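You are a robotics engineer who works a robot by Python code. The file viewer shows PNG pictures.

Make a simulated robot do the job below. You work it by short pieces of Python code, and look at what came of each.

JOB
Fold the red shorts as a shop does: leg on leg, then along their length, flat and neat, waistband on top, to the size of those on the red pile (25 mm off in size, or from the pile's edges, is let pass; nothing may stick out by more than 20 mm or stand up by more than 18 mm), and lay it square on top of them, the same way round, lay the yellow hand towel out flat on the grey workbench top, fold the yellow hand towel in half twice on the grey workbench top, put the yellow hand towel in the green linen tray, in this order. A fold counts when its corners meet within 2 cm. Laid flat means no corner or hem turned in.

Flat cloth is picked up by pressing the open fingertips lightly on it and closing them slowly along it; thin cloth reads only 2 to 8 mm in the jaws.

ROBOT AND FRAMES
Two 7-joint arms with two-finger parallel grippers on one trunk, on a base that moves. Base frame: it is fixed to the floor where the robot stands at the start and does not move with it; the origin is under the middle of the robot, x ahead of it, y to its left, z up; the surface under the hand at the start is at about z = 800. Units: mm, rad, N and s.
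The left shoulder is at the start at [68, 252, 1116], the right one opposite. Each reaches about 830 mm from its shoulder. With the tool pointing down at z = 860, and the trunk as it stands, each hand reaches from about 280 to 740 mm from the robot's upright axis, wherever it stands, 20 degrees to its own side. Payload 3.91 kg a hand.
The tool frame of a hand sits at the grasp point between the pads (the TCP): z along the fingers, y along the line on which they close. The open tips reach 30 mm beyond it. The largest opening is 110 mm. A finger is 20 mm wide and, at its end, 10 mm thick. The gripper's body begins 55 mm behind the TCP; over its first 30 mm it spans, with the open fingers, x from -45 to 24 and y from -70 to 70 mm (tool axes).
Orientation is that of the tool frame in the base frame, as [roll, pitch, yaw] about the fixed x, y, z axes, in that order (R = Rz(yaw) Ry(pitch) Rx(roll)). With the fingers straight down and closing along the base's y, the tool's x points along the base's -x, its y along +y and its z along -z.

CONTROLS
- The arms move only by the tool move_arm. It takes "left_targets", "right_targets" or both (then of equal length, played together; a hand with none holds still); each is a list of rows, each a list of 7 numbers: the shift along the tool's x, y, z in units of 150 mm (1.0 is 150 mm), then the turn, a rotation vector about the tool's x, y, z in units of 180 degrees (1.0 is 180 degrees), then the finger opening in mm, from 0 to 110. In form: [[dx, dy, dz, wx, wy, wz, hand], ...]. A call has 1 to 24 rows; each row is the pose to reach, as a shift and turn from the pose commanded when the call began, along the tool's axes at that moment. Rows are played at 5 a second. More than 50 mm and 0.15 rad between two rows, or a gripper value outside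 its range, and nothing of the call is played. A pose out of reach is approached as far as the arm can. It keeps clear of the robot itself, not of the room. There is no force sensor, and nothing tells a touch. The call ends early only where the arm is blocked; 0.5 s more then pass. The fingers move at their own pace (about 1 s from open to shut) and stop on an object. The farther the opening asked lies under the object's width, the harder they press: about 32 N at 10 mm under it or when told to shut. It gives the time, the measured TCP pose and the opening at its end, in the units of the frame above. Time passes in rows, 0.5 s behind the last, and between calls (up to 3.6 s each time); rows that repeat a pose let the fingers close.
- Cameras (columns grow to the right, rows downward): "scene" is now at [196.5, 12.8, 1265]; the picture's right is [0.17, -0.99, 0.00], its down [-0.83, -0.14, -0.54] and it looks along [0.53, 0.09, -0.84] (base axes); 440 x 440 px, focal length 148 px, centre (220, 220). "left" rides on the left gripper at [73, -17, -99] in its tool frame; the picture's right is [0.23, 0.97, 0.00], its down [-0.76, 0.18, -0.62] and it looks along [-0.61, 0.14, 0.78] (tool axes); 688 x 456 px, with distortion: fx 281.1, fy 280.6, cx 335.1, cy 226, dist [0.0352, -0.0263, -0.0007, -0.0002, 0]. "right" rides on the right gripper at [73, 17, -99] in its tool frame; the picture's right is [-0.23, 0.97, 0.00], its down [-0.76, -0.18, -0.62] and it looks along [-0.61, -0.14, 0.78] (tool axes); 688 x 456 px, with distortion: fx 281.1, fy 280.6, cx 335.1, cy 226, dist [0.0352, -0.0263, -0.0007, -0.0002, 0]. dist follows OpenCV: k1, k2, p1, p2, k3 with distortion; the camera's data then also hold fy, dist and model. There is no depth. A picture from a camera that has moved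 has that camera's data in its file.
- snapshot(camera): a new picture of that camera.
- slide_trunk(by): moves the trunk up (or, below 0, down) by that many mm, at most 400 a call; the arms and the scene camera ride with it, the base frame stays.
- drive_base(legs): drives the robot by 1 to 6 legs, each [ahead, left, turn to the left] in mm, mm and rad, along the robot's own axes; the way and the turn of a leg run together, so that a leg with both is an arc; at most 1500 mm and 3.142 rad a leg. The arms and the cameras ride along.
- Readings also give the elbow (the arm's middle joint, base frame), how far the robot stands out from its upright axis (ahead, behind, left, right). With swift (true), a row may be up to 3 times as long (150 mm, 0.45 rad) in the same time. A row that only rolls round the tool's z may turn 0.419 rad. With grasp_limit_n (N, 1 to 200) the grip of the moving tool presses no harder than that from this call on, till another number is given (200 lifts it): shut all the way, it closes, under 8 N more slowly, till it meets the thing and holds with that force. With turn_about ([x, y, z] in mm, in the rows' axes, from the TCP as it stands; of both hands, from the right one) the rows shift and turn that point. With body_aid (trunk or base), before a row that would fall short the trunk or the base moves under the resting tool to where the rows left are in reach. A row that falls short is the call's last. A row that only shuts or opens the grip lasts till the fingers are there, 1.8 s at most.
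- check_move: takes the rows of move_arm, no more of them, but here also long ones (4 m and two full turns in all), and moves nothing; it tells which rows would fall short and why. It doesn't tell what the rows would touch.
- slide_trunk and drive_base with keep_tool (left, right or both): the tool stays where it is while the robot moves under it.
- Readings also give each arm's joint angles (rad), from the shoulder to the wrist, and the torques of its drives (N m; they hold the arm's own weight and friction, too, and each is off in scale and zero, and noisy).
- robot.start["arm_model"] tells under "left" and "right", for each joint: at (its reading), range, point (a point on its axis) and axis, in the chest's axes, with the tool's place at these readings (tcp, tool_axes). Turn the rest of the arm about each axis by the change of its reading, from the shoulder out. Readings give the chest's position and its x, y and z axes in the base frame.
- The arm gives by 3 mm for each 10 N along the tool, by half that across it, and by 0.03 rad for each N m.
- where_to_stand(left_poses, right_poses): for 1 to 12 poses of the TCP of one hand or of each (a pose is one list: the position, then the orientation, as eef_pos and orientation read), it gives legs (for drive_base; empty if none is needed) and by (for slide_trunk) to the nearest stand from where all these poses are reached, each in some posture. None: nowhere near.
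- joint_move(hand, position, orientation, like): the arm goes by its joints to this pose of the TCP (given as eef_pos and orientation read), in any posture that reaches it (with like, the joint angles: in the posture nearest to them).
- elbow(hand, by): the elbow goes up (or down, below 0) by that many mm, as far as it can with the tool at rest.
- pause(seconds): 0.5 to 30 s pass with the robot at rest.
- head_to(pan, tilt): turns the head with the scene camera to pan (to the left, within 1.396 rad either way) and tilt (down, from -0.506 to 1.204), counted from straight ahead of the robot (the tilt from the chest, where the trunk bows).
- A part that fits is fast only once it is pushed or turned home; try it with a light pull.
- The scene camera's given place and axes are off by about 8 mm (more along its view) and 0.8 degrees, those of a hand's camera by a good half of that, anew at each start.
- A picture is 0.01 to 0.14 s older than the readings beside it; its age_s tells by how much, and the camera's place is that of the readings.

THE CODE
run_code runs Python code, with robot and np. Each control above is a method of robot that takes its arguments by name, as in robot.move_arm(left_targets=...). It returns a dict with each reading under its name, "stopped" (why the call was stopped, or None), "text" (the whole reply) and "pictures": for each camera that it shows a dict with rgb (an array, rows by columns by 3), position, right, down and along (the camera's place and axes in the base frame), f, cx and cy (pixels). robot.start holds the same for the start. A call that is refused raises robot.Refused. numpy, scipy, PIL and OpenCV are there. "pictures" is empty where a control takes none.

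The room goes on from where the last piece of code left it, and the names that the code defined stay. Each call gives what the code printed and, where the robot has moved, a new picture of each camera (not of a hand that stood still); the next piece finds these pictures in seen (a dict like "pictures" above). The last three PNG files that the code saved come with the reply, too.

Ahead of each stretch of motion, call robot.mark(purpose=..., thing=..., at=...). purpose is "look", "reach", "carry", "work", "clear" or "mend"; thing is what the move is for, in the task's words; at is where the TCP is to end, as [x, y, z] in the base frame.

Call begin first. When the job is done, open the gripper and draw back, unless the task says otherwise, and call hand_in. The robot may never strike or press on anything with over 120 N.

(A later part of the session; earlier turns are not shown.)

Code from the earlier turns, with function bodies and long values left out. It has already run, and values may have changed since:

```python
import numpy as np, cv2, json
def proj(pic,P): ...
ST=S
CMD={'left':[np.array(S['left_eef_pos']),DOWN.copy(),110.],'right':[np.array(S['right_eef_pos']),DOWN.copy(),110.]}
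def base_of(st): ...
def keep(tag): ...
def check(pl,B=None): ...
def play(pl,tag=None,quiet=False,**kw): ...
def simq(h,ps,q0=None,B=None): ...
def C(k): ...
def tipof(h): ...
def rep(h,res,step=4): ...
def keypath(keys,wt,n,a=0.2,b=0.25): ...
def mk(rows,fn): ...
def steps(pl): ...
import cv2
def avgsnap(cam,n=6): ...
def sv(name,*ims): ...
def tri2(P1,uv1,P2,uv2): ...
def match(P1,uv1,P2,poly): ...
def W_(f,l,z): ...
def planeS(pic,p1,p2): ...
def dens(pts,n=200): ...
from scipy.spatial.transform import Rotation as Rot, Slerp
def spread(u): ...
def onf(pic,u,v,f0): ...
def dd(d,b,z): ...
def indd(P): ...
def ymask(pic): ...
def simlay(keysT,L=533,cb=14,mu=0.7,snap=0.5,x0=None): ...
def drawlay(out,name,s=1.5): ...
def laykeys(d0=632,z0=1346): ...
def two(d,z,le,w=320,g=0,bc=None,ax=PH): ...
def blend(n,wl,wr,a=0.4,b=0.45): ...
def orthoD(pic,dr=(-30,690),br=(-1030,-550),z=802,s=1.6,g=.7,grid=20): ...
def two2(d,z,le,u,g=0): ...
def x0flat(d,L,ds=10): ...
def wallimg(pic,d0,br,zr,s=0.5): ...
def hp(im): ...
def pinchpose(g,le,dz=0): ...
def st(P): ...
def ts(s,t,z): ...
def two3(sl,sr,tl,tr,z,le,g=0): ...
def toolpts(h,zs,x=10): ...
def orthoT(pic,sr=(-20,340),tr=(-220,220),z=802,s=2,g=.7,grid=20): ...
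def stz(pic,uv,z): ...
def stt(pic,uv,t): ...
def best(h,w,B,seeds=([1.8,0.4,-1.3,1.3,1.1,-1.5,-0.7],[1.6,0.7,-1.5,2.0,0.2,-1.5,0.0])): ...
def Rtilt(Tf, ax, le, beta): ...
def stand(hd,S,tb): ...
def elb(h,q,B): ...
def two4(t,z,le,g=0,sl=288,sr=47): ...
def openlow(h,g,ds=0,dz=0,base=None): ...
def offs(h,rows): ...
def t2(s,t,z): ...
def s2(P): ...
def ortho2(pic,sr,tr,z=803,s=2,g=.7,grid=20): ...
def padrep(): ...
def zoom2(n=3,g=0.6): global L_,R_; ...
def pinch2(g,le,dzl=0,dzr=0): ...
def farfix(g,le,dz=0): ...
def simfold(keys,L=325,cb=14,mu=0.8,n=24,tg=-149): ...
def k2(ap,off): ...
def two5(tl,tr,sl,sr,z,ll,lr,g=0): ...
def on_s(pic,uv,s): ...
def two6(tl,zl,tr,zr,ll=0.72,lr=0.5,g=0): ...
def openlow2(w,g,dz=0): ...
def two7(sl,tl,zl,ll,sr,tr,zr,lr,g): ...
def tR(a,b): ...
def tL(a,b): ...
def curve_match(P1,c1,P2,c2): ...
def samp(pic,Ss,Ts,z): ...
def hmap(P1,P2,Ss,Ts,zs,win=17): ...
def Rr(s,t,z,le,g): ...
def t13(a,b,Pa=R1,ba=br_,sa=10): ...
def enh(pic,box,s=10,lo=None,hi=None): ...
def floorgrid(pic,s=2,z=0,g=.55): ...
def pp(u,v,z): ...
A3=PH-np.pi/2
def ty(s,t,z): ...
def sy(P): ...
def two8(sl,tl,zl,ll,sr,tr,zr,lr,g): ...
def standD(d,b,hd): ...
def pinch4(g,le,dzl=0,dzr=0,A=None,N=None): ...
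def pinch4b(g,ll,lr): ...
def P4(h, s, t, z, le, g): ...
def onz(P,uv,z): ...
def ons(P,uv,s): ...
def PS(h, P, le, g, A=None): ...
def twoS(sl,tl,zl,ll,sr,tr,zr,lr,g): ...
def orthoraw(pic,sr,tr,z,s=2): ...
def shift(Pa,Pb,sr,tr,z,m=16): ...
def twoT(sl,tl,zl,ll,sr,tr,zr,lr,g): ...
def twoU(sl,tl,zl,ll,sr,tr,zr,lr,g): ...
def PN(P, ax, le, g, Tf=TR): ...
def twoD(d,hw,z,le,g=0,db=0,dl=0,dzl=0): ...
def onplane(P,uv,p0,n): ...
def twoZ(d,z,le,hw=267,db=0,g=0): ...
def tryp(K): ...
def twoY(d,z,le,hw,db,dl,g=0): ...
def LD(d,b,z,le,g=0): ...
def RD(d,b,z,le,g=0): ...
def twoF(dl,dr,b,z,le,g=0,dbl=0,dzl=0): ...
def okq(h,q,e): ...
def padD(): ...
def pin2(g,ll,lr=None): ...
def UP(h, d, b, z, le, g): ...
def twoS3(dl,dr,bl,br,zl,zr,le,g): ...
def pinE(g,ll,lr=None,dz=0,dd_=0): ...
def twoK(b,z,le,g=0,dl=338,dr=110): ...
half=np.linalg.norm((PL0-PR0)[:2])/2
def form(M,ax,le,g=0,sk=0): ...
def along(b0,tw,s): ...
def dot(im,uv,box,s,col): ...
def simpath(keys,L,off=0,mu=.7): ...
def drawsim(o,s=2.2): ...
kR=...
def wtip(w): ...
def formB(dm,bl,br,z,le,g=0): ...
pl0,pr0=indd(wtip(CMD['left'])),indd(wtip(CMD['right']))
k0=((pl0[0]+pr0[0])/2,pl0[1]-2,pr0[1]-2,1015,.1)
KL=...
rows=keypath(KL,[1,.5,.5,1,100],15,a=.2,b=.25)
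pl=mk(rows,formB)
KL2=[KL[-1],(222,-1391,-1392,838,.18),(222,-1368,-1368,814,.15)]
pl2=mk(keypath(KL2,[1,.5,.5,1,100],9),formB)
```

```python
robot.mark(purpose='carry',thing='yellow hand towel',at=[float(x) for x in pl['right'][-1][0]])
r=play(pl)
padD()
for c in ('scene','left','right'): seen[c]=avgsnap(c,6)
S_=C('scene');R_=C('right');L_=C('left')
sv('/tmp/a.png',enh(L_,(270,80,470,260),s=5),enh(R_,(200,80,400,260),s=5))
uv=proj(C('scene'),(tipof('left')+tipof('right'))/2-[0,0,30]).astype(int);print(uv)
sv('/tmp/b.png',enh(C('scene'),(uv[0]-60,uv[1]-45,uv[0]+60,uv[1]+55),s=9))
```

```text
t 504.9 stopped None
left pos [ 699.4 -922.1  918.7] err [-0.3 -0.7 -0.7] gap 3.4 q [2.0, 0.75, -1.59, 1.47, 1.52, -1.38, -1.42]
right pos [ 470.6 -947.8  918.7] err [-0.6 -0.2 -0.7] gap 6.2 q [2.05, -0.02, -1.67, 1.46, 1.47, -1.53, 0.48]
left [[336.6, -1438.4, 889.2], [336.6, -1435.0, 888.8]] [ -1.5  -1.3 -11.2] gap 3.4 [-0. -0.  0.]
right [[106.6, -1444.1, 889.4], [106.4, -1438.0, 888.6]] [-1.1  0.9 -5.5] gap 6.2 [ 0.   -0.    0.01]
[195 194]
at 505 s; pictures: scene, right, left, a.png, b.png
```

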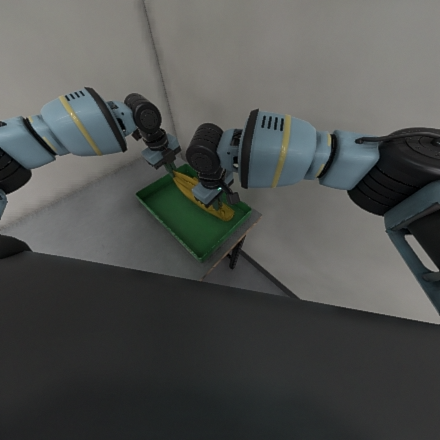

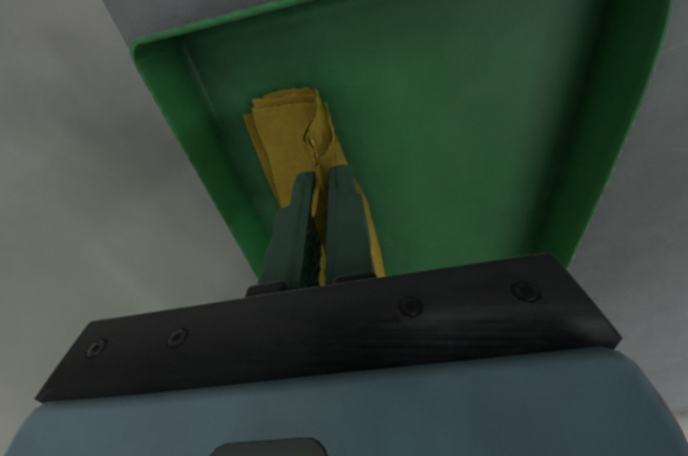

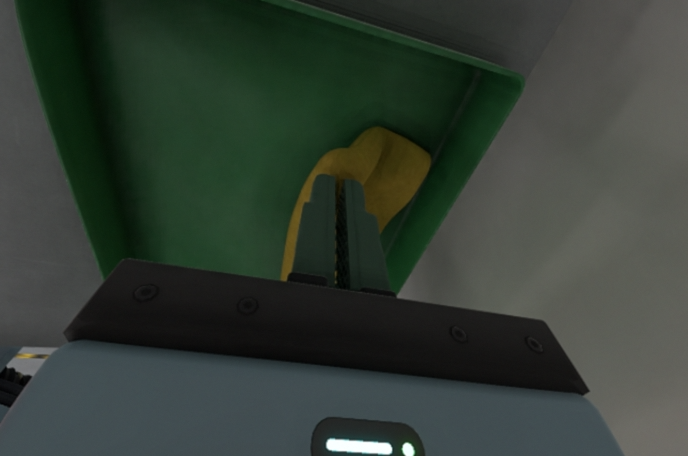

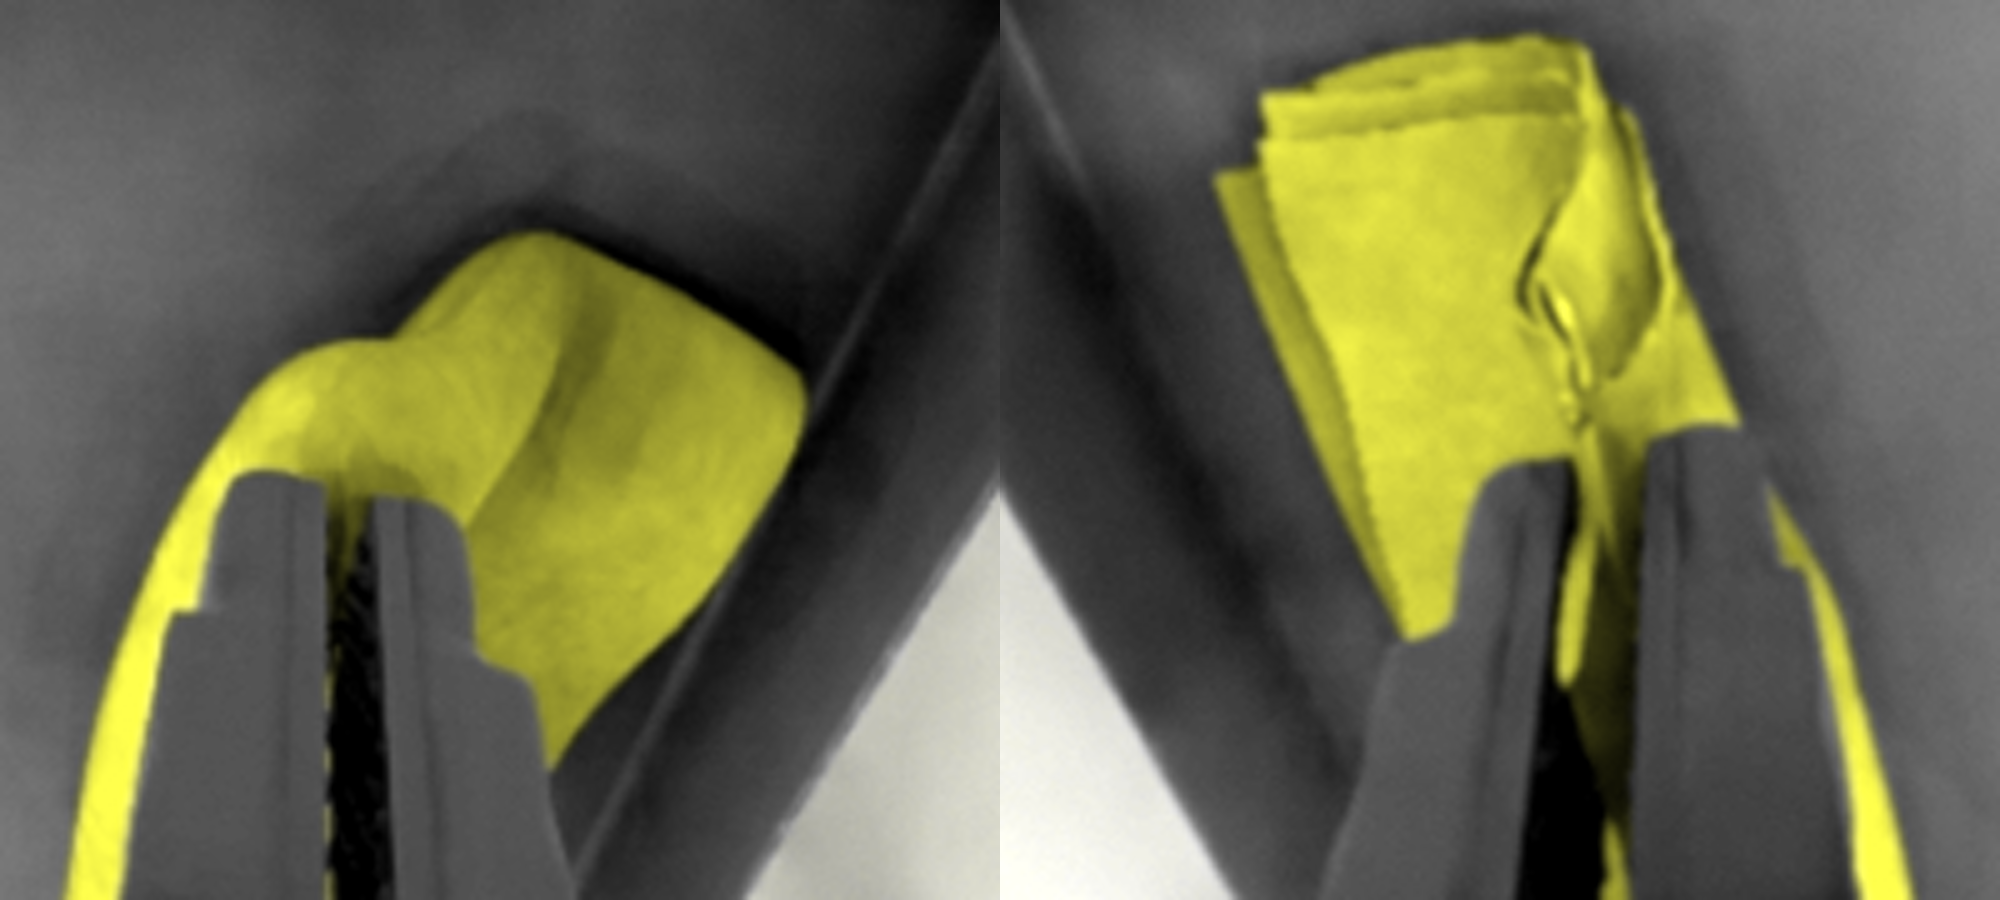

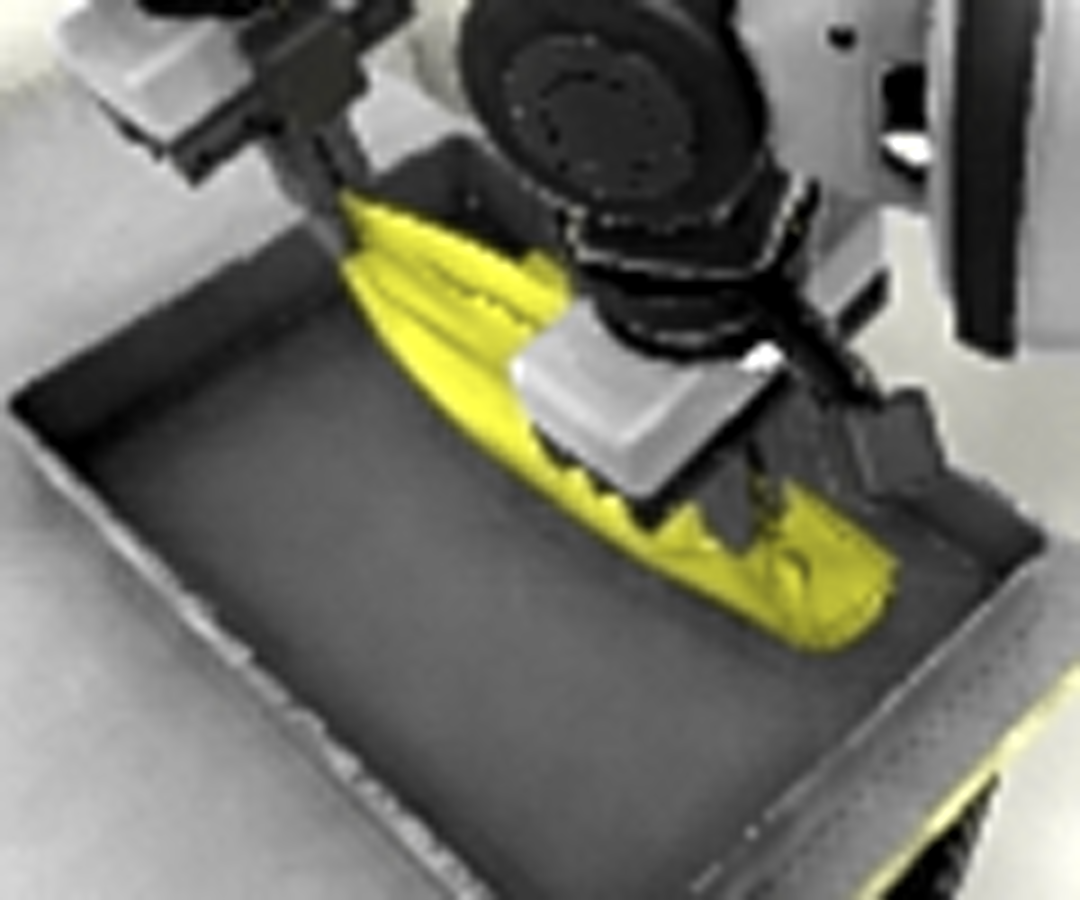

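```python
keep('lay1')
f=lambda x,y:(200+(x-1000)/5-.5,80+y/5-.5)
for n_,uv,z in [('bottom',f(1215,176),806),('ply2',f(1262,95),812),('top',f(1260,143),815),('ply3 edge',f(1310,88),809),('ply3 edge2',f(1430,48),809)]:
    print(n_,indd(onz(R_,uv,z)))
sv('/tmp/a.png',orthoD(R_,dr=(40,240),br=(-1560,-1400),z=810,s=5,g=.6,grid=10),orthoD(L_,dr=(220,420),br=(-1560,-1400),z=812,s=5,g=.6,grid=10))
sv('/tmp/b.png',enh(R_,(235,78,345,170),s=11))
```

```text
bottom [   88.4 -1518.    806. ]
ply2 [   77.3 -1503.    812. ]
top [   82.8 -1504.5   815. ]
ply3 edge [   78.2 -1496.9   809. ]
ply3 edge2 [   76.  -1477.7   809. ]
at 505 s; pictures: a.png, b.png
```

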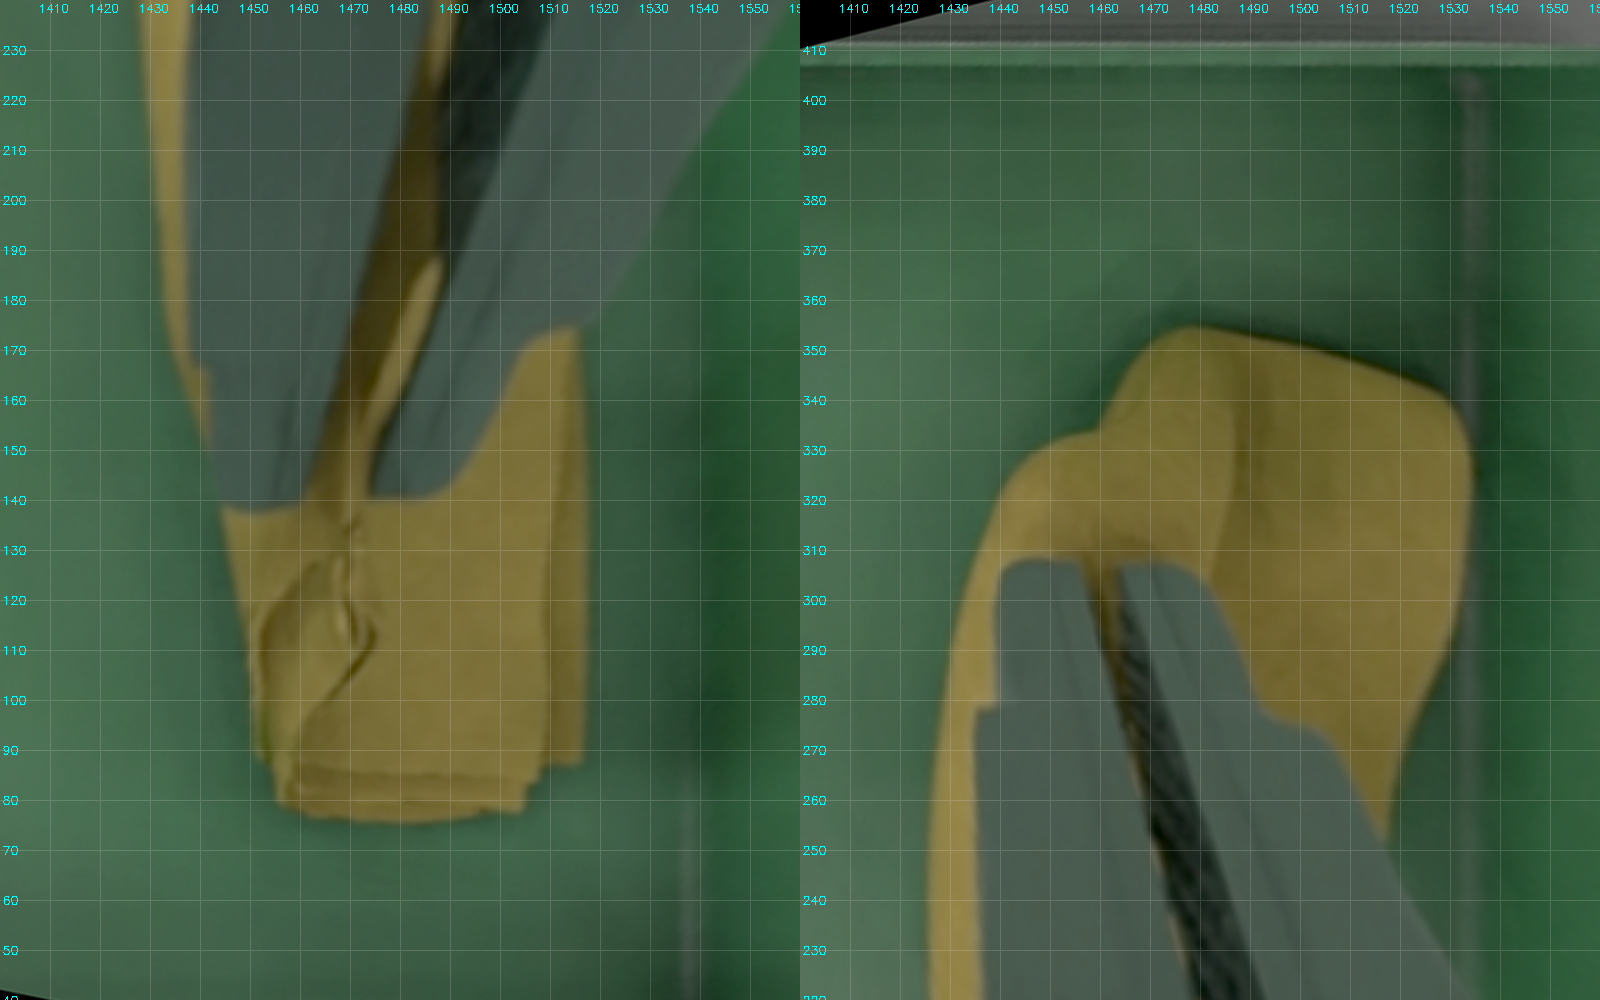

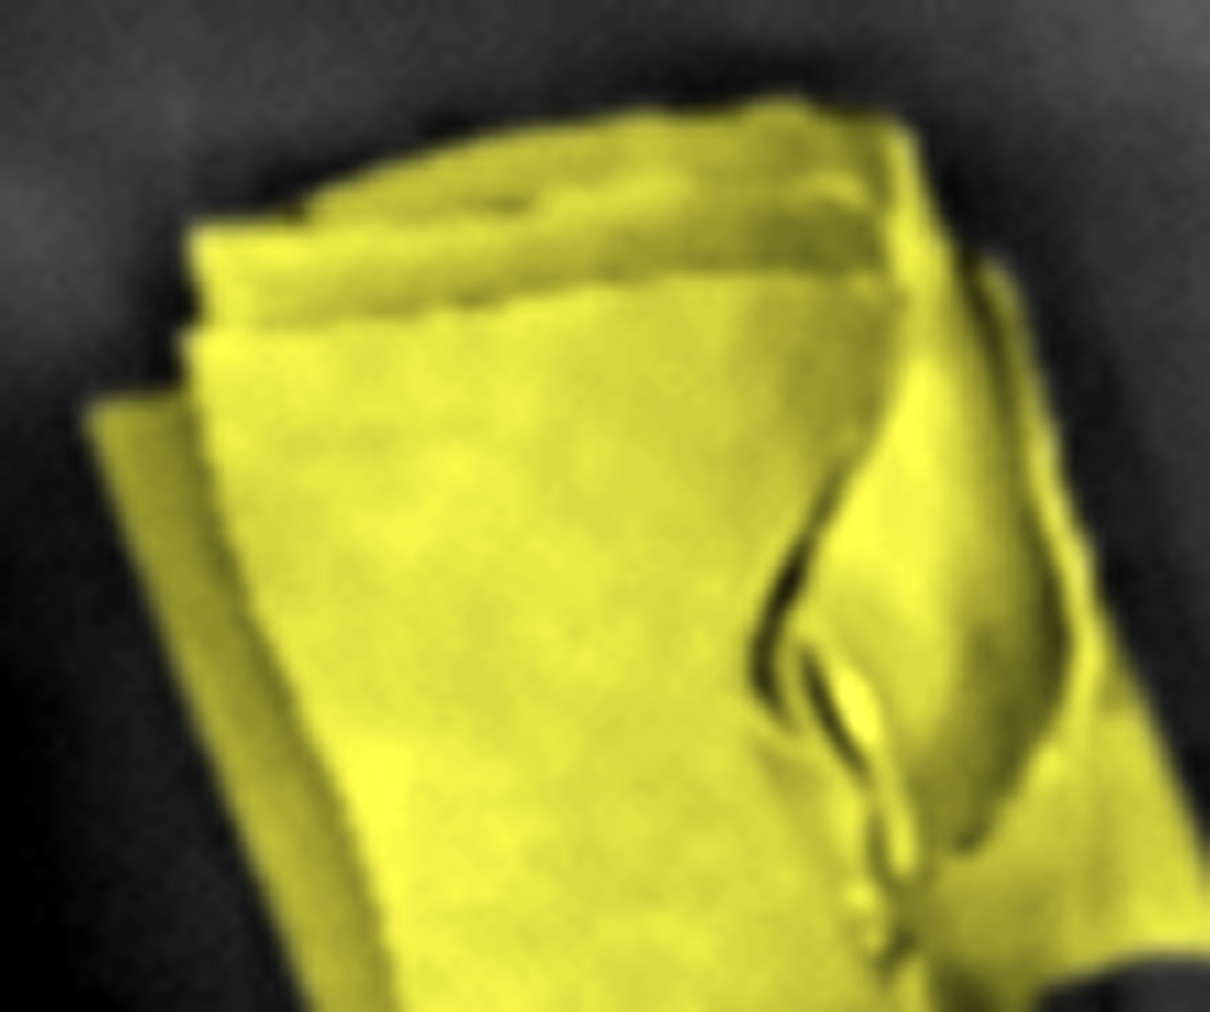

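```python
k1=[(-1480,1014,.1),(-1502,985,.1),(-1517,962,.1),(-1510,946,.1),(-1487,931,.11),(-1443,890,.14)]
def trial(k2,mu=.7,Ls=((146,-.4),(124,.1))):
    ims=[]
    for L,off in Ls:
        o1=simpath(k1,L,off,mu); 
        K=np.array([k1[-1]]+k2,float); d=np.r_[0,np.cumsum(np.linalg.norm(np.diff(K[:,:2],axis=0),axis=1))]; T=d/50
        kt=np.c_[T,-K[:,0],K[:,1]-4,K[:,2]+off*np.clip((K[:,1]-850)/80,0,1)]
        o2=simlay(kt,L=L,cb=14,mu=mu,snap=.3,x0=o1[-1][1])
        print(L,'first',o1[-1][1][-1].round(),'second',[int(X[-1,0]) for t,X in o2])
        ims.append(drawsim(o2))
    return ims
k2=[(-1472,938,.12),(-1484,934,.12),(-1486,922,.12),(-1450,886,.14)]
a=trial(k2,.7);b=trial(k2,.35)
sv('/tmp/a.png',*a);sv('/tmp/b.png',*b)
```

```text
146 first [1518.  832.] second [1517, 1514, 1507, 1503, 1503, 1503, 1504, 1504, 1504, 1504]
124 first [1487.  832.] second [1486, 1484, 1475, 1453, 1477, 1485, 1486, 1485, 1485, 1485]
146 first [1518.  832.] second [1518, 1512, 1501, 1496, 1496, 1497, 1499, 1500, 1502, 1502]
124 first [1490.  832.] second [1489, 1485, 1473, 1456, 1477, 1485, 1483, 1480, 1479, 1479]
at 505 s; pictures: a.png, b.png
```

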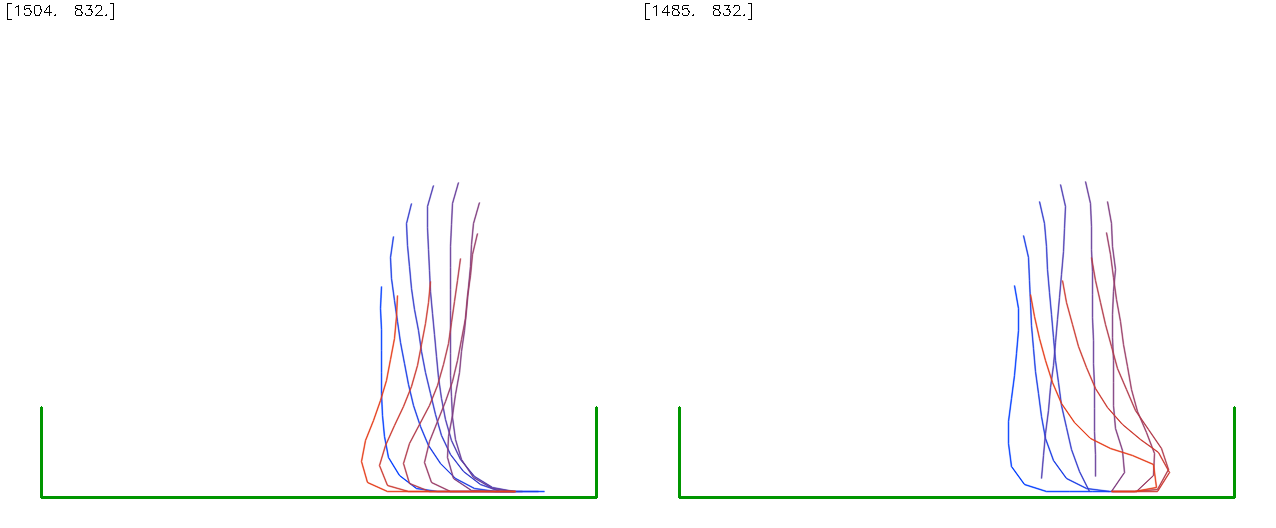

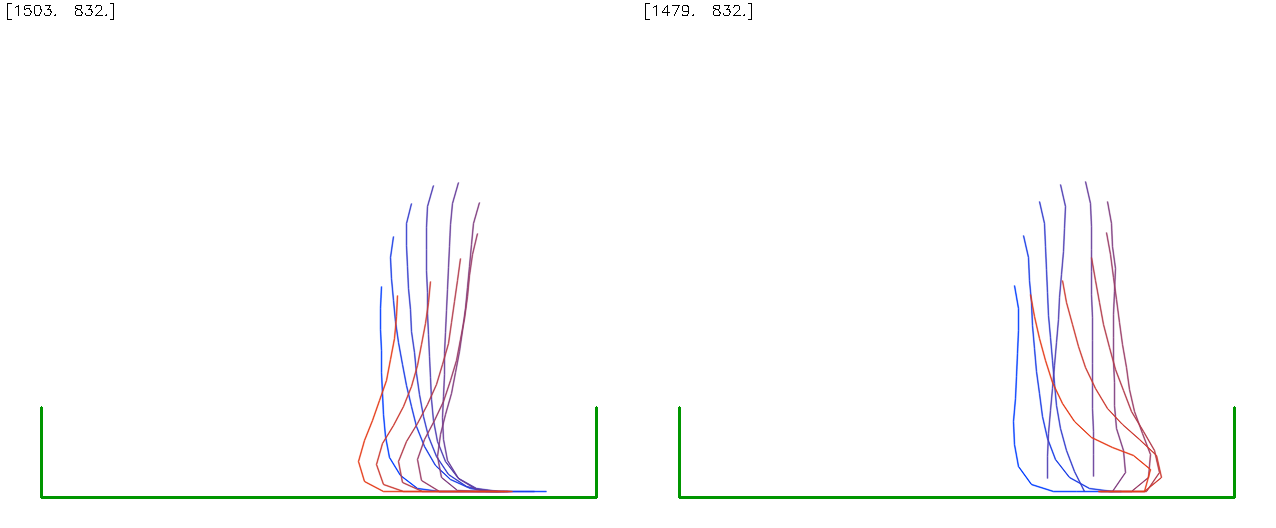

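```python
k2=[(-1466,939,.12),(-1488,937,.11),(-1476,927,.11),(-1440,890,.14)]
a=trial(k2,.7);b=trial(k2,.35)
sv('/tmp/a.png',*a,b[0])
KA=[KL[-1],(222,-1452,-1466,938,.12)]
pl=mk(keypath(KA,[1,.5,.5,1,100],6,a=.35,b=.45),formB)
steps(pl);check(pl)
```

```text
146 first [1518.  832.] second [1517, 1514, 1505, 1498, 1498, 1498, 1499, 1499, 1499, 1499, 1499]
124 first [1487.  832.] second [1486, 1484, 1473, 1449, 1473, 1486, 1490, 1488, 1488, 1487, 1487]
146 first [1518.  832.] second [1518, 1512, 1498, 1492, 1491, 1491, 1493, 1494, 1495, 1496, 1497]
124 first [1490.  832.] second [1489, 1485, 1470, 1452, 1472, 1486, 1490, 1488, 1488, 1488, 1489]
left rows 6 max step 11.8 mm 0.010 rad
right rows 6 max step 12.6 mm 0.010 rad
rows 6 | every row is in reach
at 505 s; pictures: scene, a.png
```

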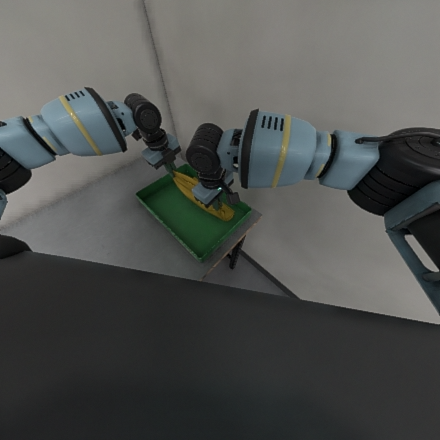

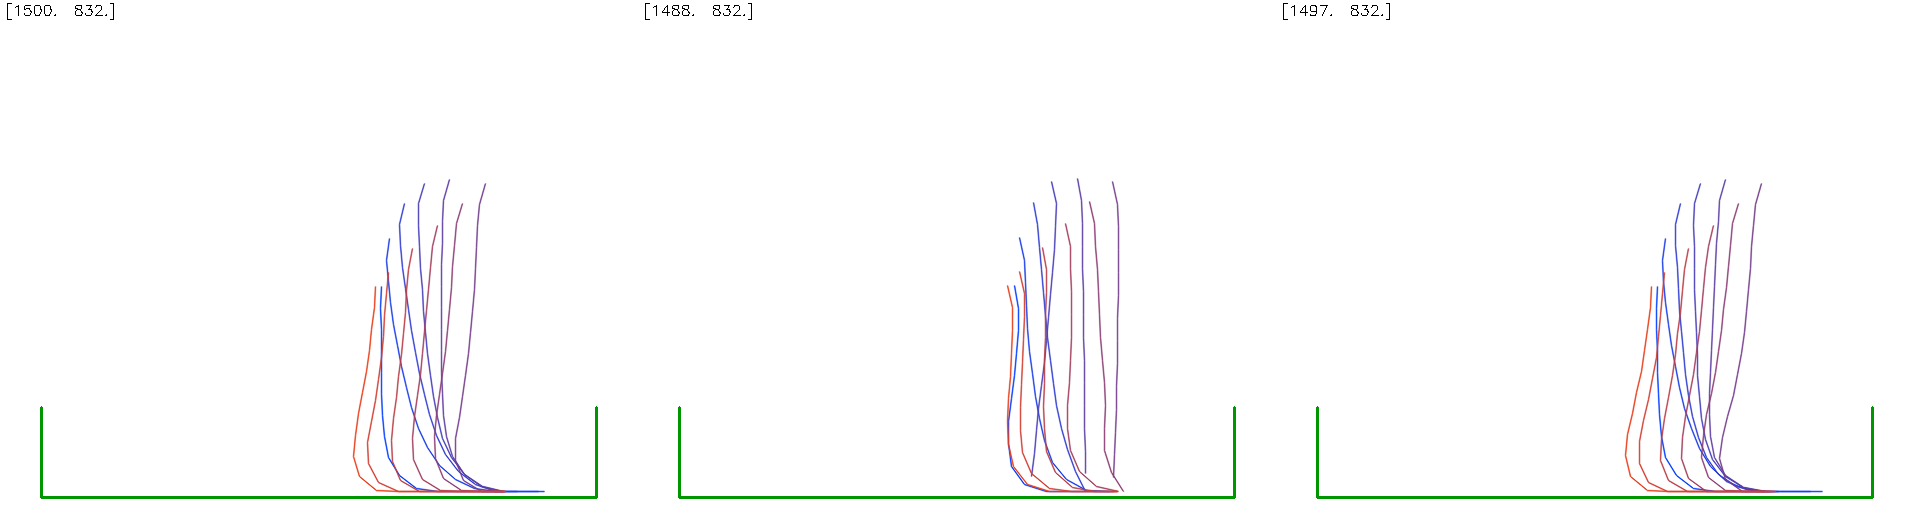

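```python
robot.mark(purpose='mend',thing='yellow hand towel',at=[float(x) for x in pl['right'][-1][0]])
r=play(pl)
padD()
def lookT(n=6):
    global S_,R_,L_
    for c in ('scene','left','right'): seen[c]=avgsnap(c,n)
    S_=C('scene');R_=C('right');L_=C('left')
lookT()
sv('/tmp/a.png',orthoD(R_,dr=(40,240),br=(-1560,-1400),z=808,s=5,g=.6,grid=10),orthoD(L_,dr=(220,420),br=(-1560,-1400),z=812,s=5,g=.6,grid=10))
sv('/tmp/b.png',enh(R_,(265,55,375,175),s=9))
uv=proj(C('scene'),(tipof('left')+tipof('right'))/2-[0,0,50]).astype(int)
sv('/tmp/c.png',enh(C('scene'),(uv[0]-50,uv[1]-45,uv[0]+60,uv[1]+45),s=10))
```

```text
t 506.6 stopped None
left pos [ 700.3 -936.2  967.6] err [-0.4 -0.2  0.1] gap 3.4 q [2.07, 0.7, -1.55, 1.39, 1.57, -1.49, -1.4]
right pos [ 474.2 -969.4  967.9] err [0.8 1.7 0.4] gap 6.2 q [2.11, 0.01, -1.6, 1.42, 1.54, -1.6, 0.36]
left [[336.3, -1451.9, 938.0], [336.1, -1448.6, 937.6]] [-2.6  1.3 -9.8] gap 3.4 [-0.    0.    0.01]
right [[108.2, -1465.4, 938.5], [107.8, -1459.2, 937.7]] [ 0.2  2.6 -7.2] gap 6.2 [0. 0. 0.]
at 507 s; pictures: scene, right, left, a.png, b.png, c.png
```

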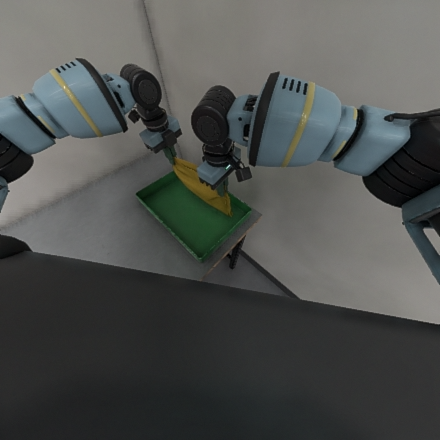

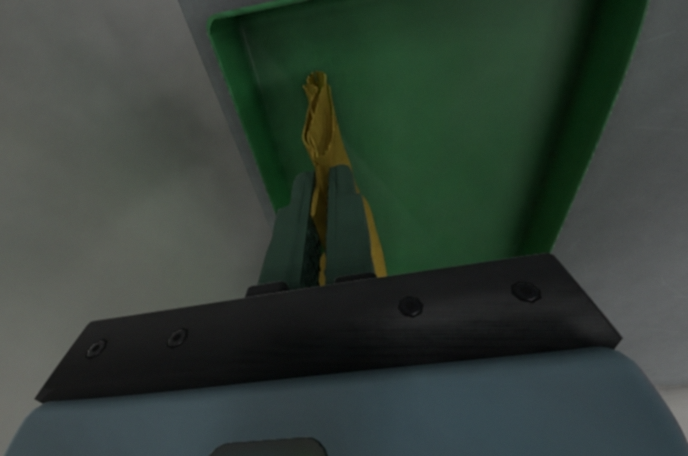

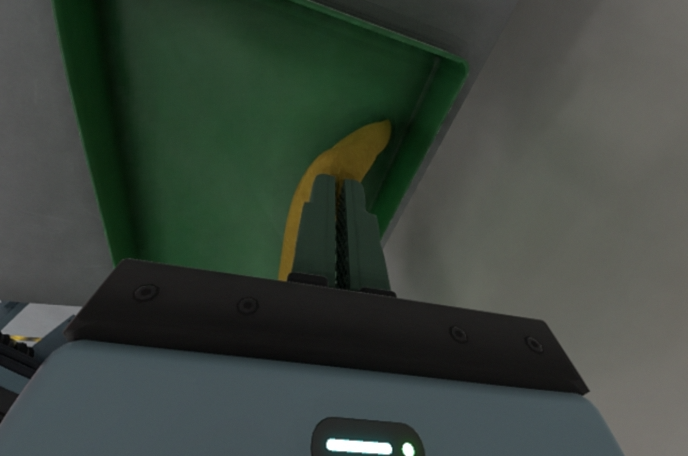

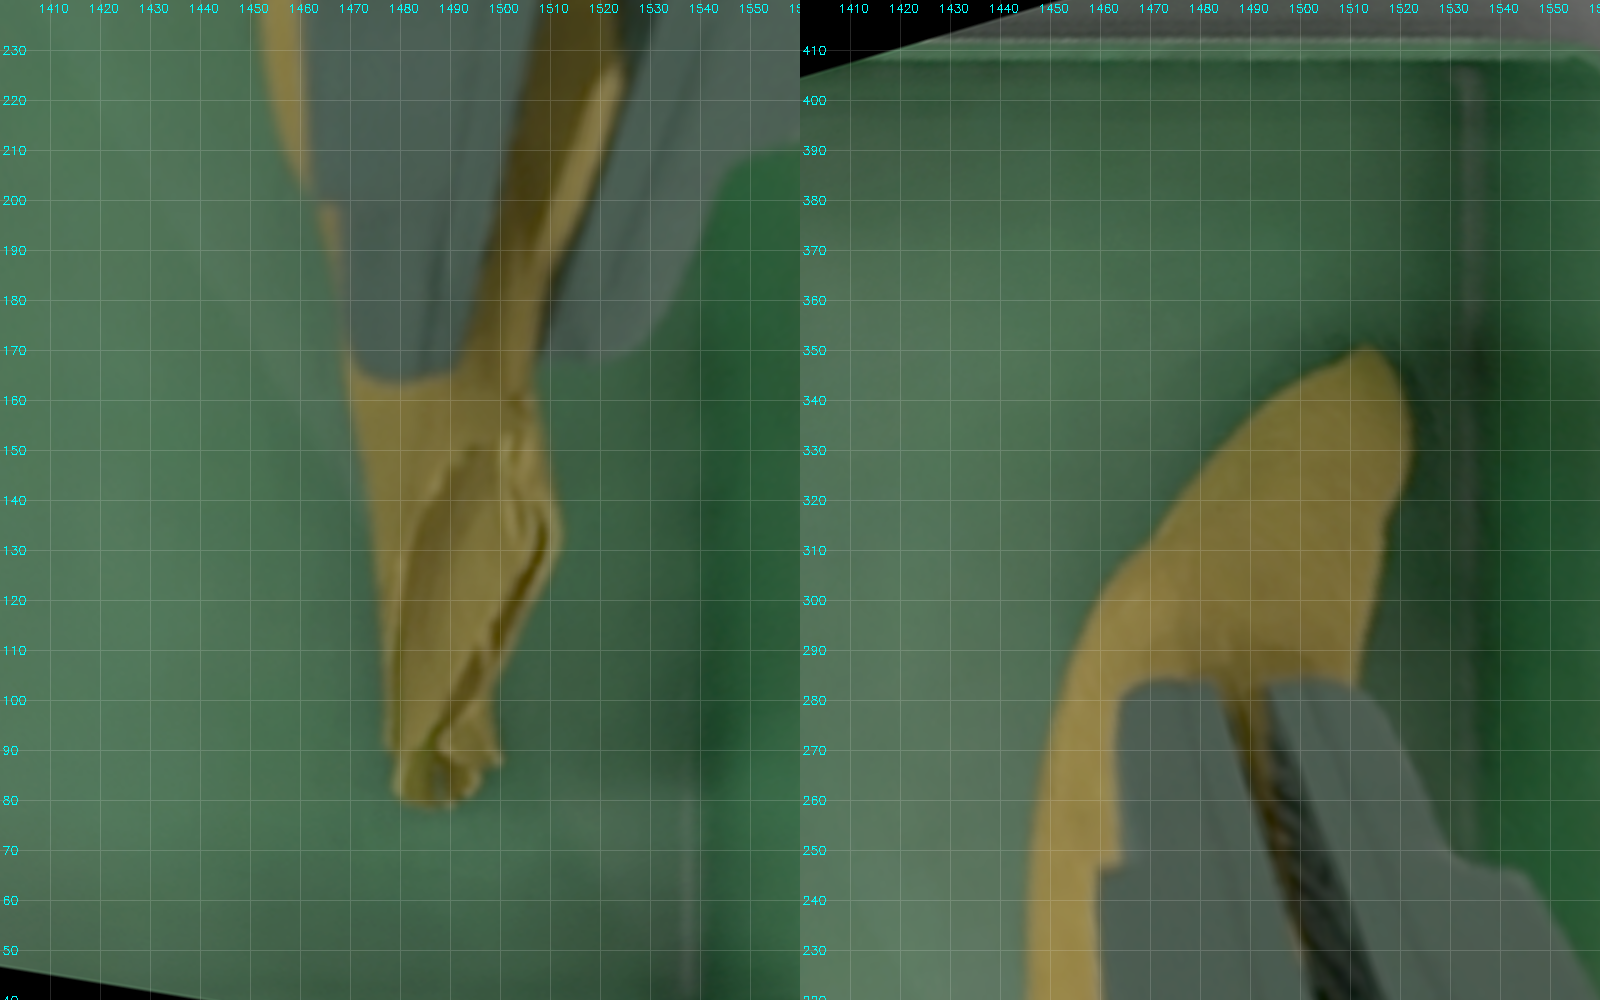

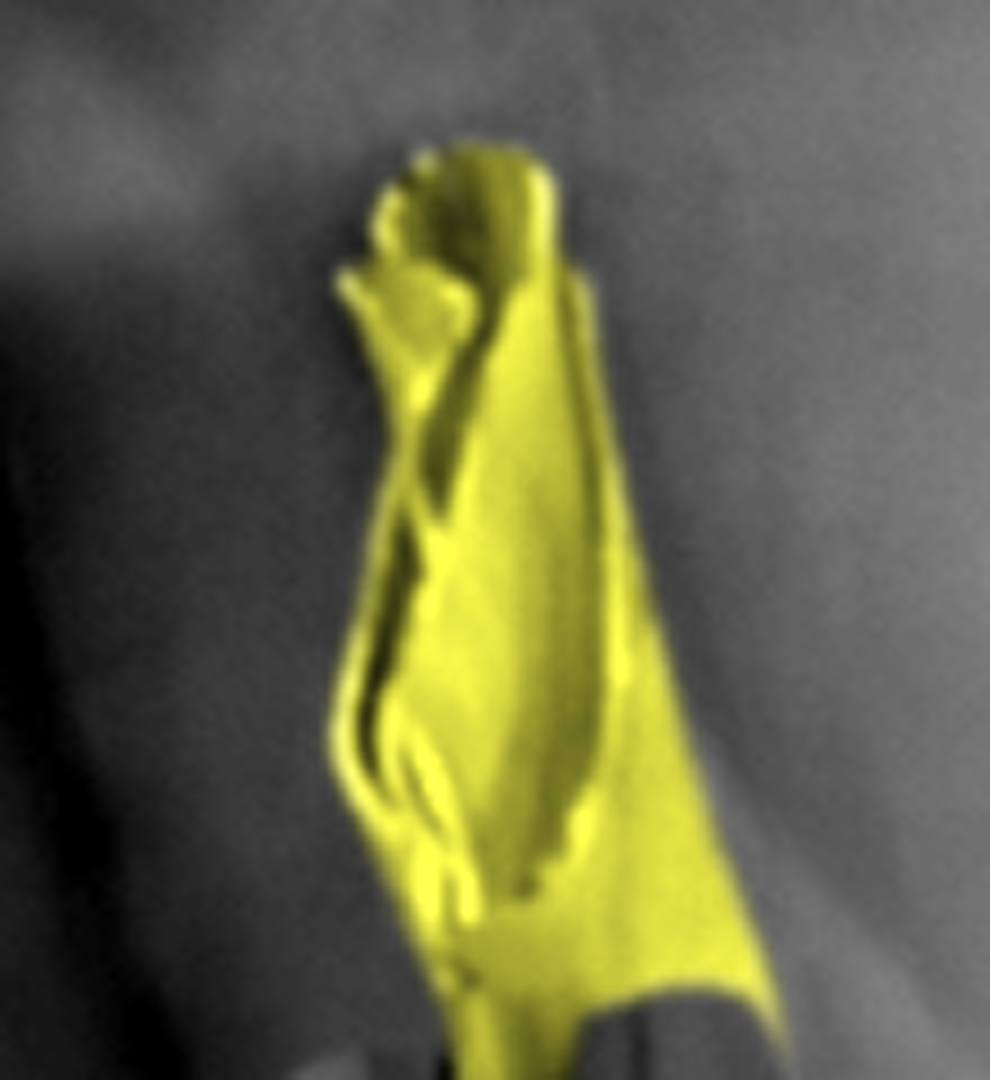

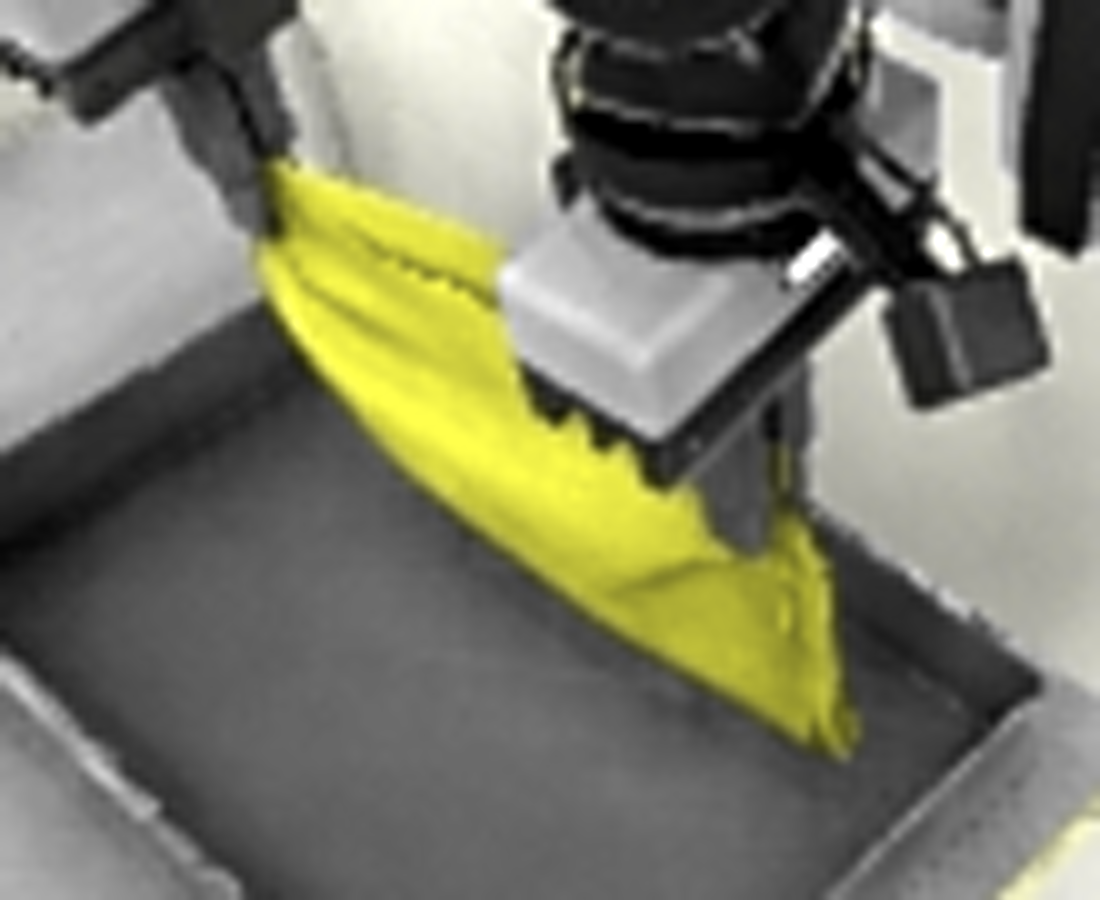

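```python
KB=[KA[-1],(222,-1444,-1457,905,.13),(222,-1414,-1423,868,.15),(222,-1384,-1388,834,.16),(222,-1372,-1374,821,.15)]
rows=keypath(KB,[1,.5,.5,1,100],15,a=.2,b=.3)
pl=mk(rows,formB)
steps(pl);check(pl)
for h in pl: rep(h,simq(h,pl[h]))
```

```text
left rows 15 max step 12.7 mm 0.007 rad
right rows 15 max step 13.5 mm 0.007 rad
rows 15 | every row is in reach
left maxerr 0.0 minmargin [0.9  1.1  0.94 0.84 1.3  0.52 1.6 ] maxstep 0.04 end [ 1.88  0.94 -1.63  1.68  1.43 -1.24 -1.4 ]
right maxerr 0.0 minmargin [0.86 0.26 0.81 1.02 1.33 0.41 2.33] maxstep 0.03 end [ 1.94 -0.14 -1.76  1.49  1.36 -1.49  0.67]
at 507 s; pictures: scene
```

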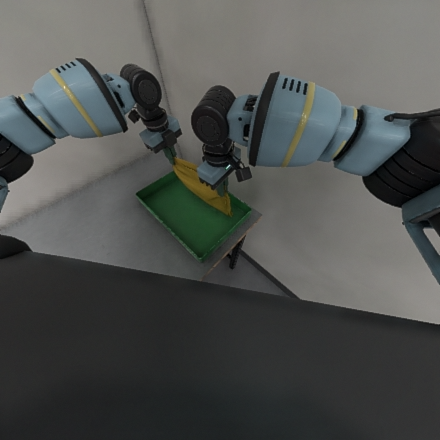

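```python
robot.mark(purpose='carry',thing='yellow hand towel',at=[float(x) for x in pl['right'][-1][0]])
r=play(pl)
padD()
lookT()
keep('lay2')
sv('/tmp/a.png',orthoD(R_,dr=(40,240),br=(-1550,-1290),z=810,s=3.7,g=.6,grid=10),orthoD(L_,dr=(220,420),br=(-1550,-1290),z=812,s=3.7,g=.6,grid=10))
sv('/tmp/b.png',enh(R_,(130,100,400,280),s=5))
sv('/tmp/c.png',enh(L_,(260,100,530,300),s=5))
```

```text
t 510.8 stopped None
left pos [ 691.9 -856.2  850.5] err [-1.8 -0.8  0.1] gap 3.4 q [1.9, 0.94, -1.66, 1.69, 1.44, -1.23, -1.39]
right pos [ 464.9 -878.6  851.7] err [0.  0.  1.3] gap 6.2 q [1.94, -0.14, -1.75, 1.49, 1.36, -1.48, 0.66]
left [[335.1, -1372.5, 821.1], [335.0, -1369.1, 820.6]] [-3.  -1.9 -6.9] gap 3.4 [-0.01  0.    0.  ]
right [[107.1, -1375.0, 822.5], [107.0, -1368.8, 821.6]] [-1.6 -0.7 -0.5] gap 6.2 [0.   0.   0.01]
at 511 s; pictures: scene, right, left, a.png, b.png, c.png
```

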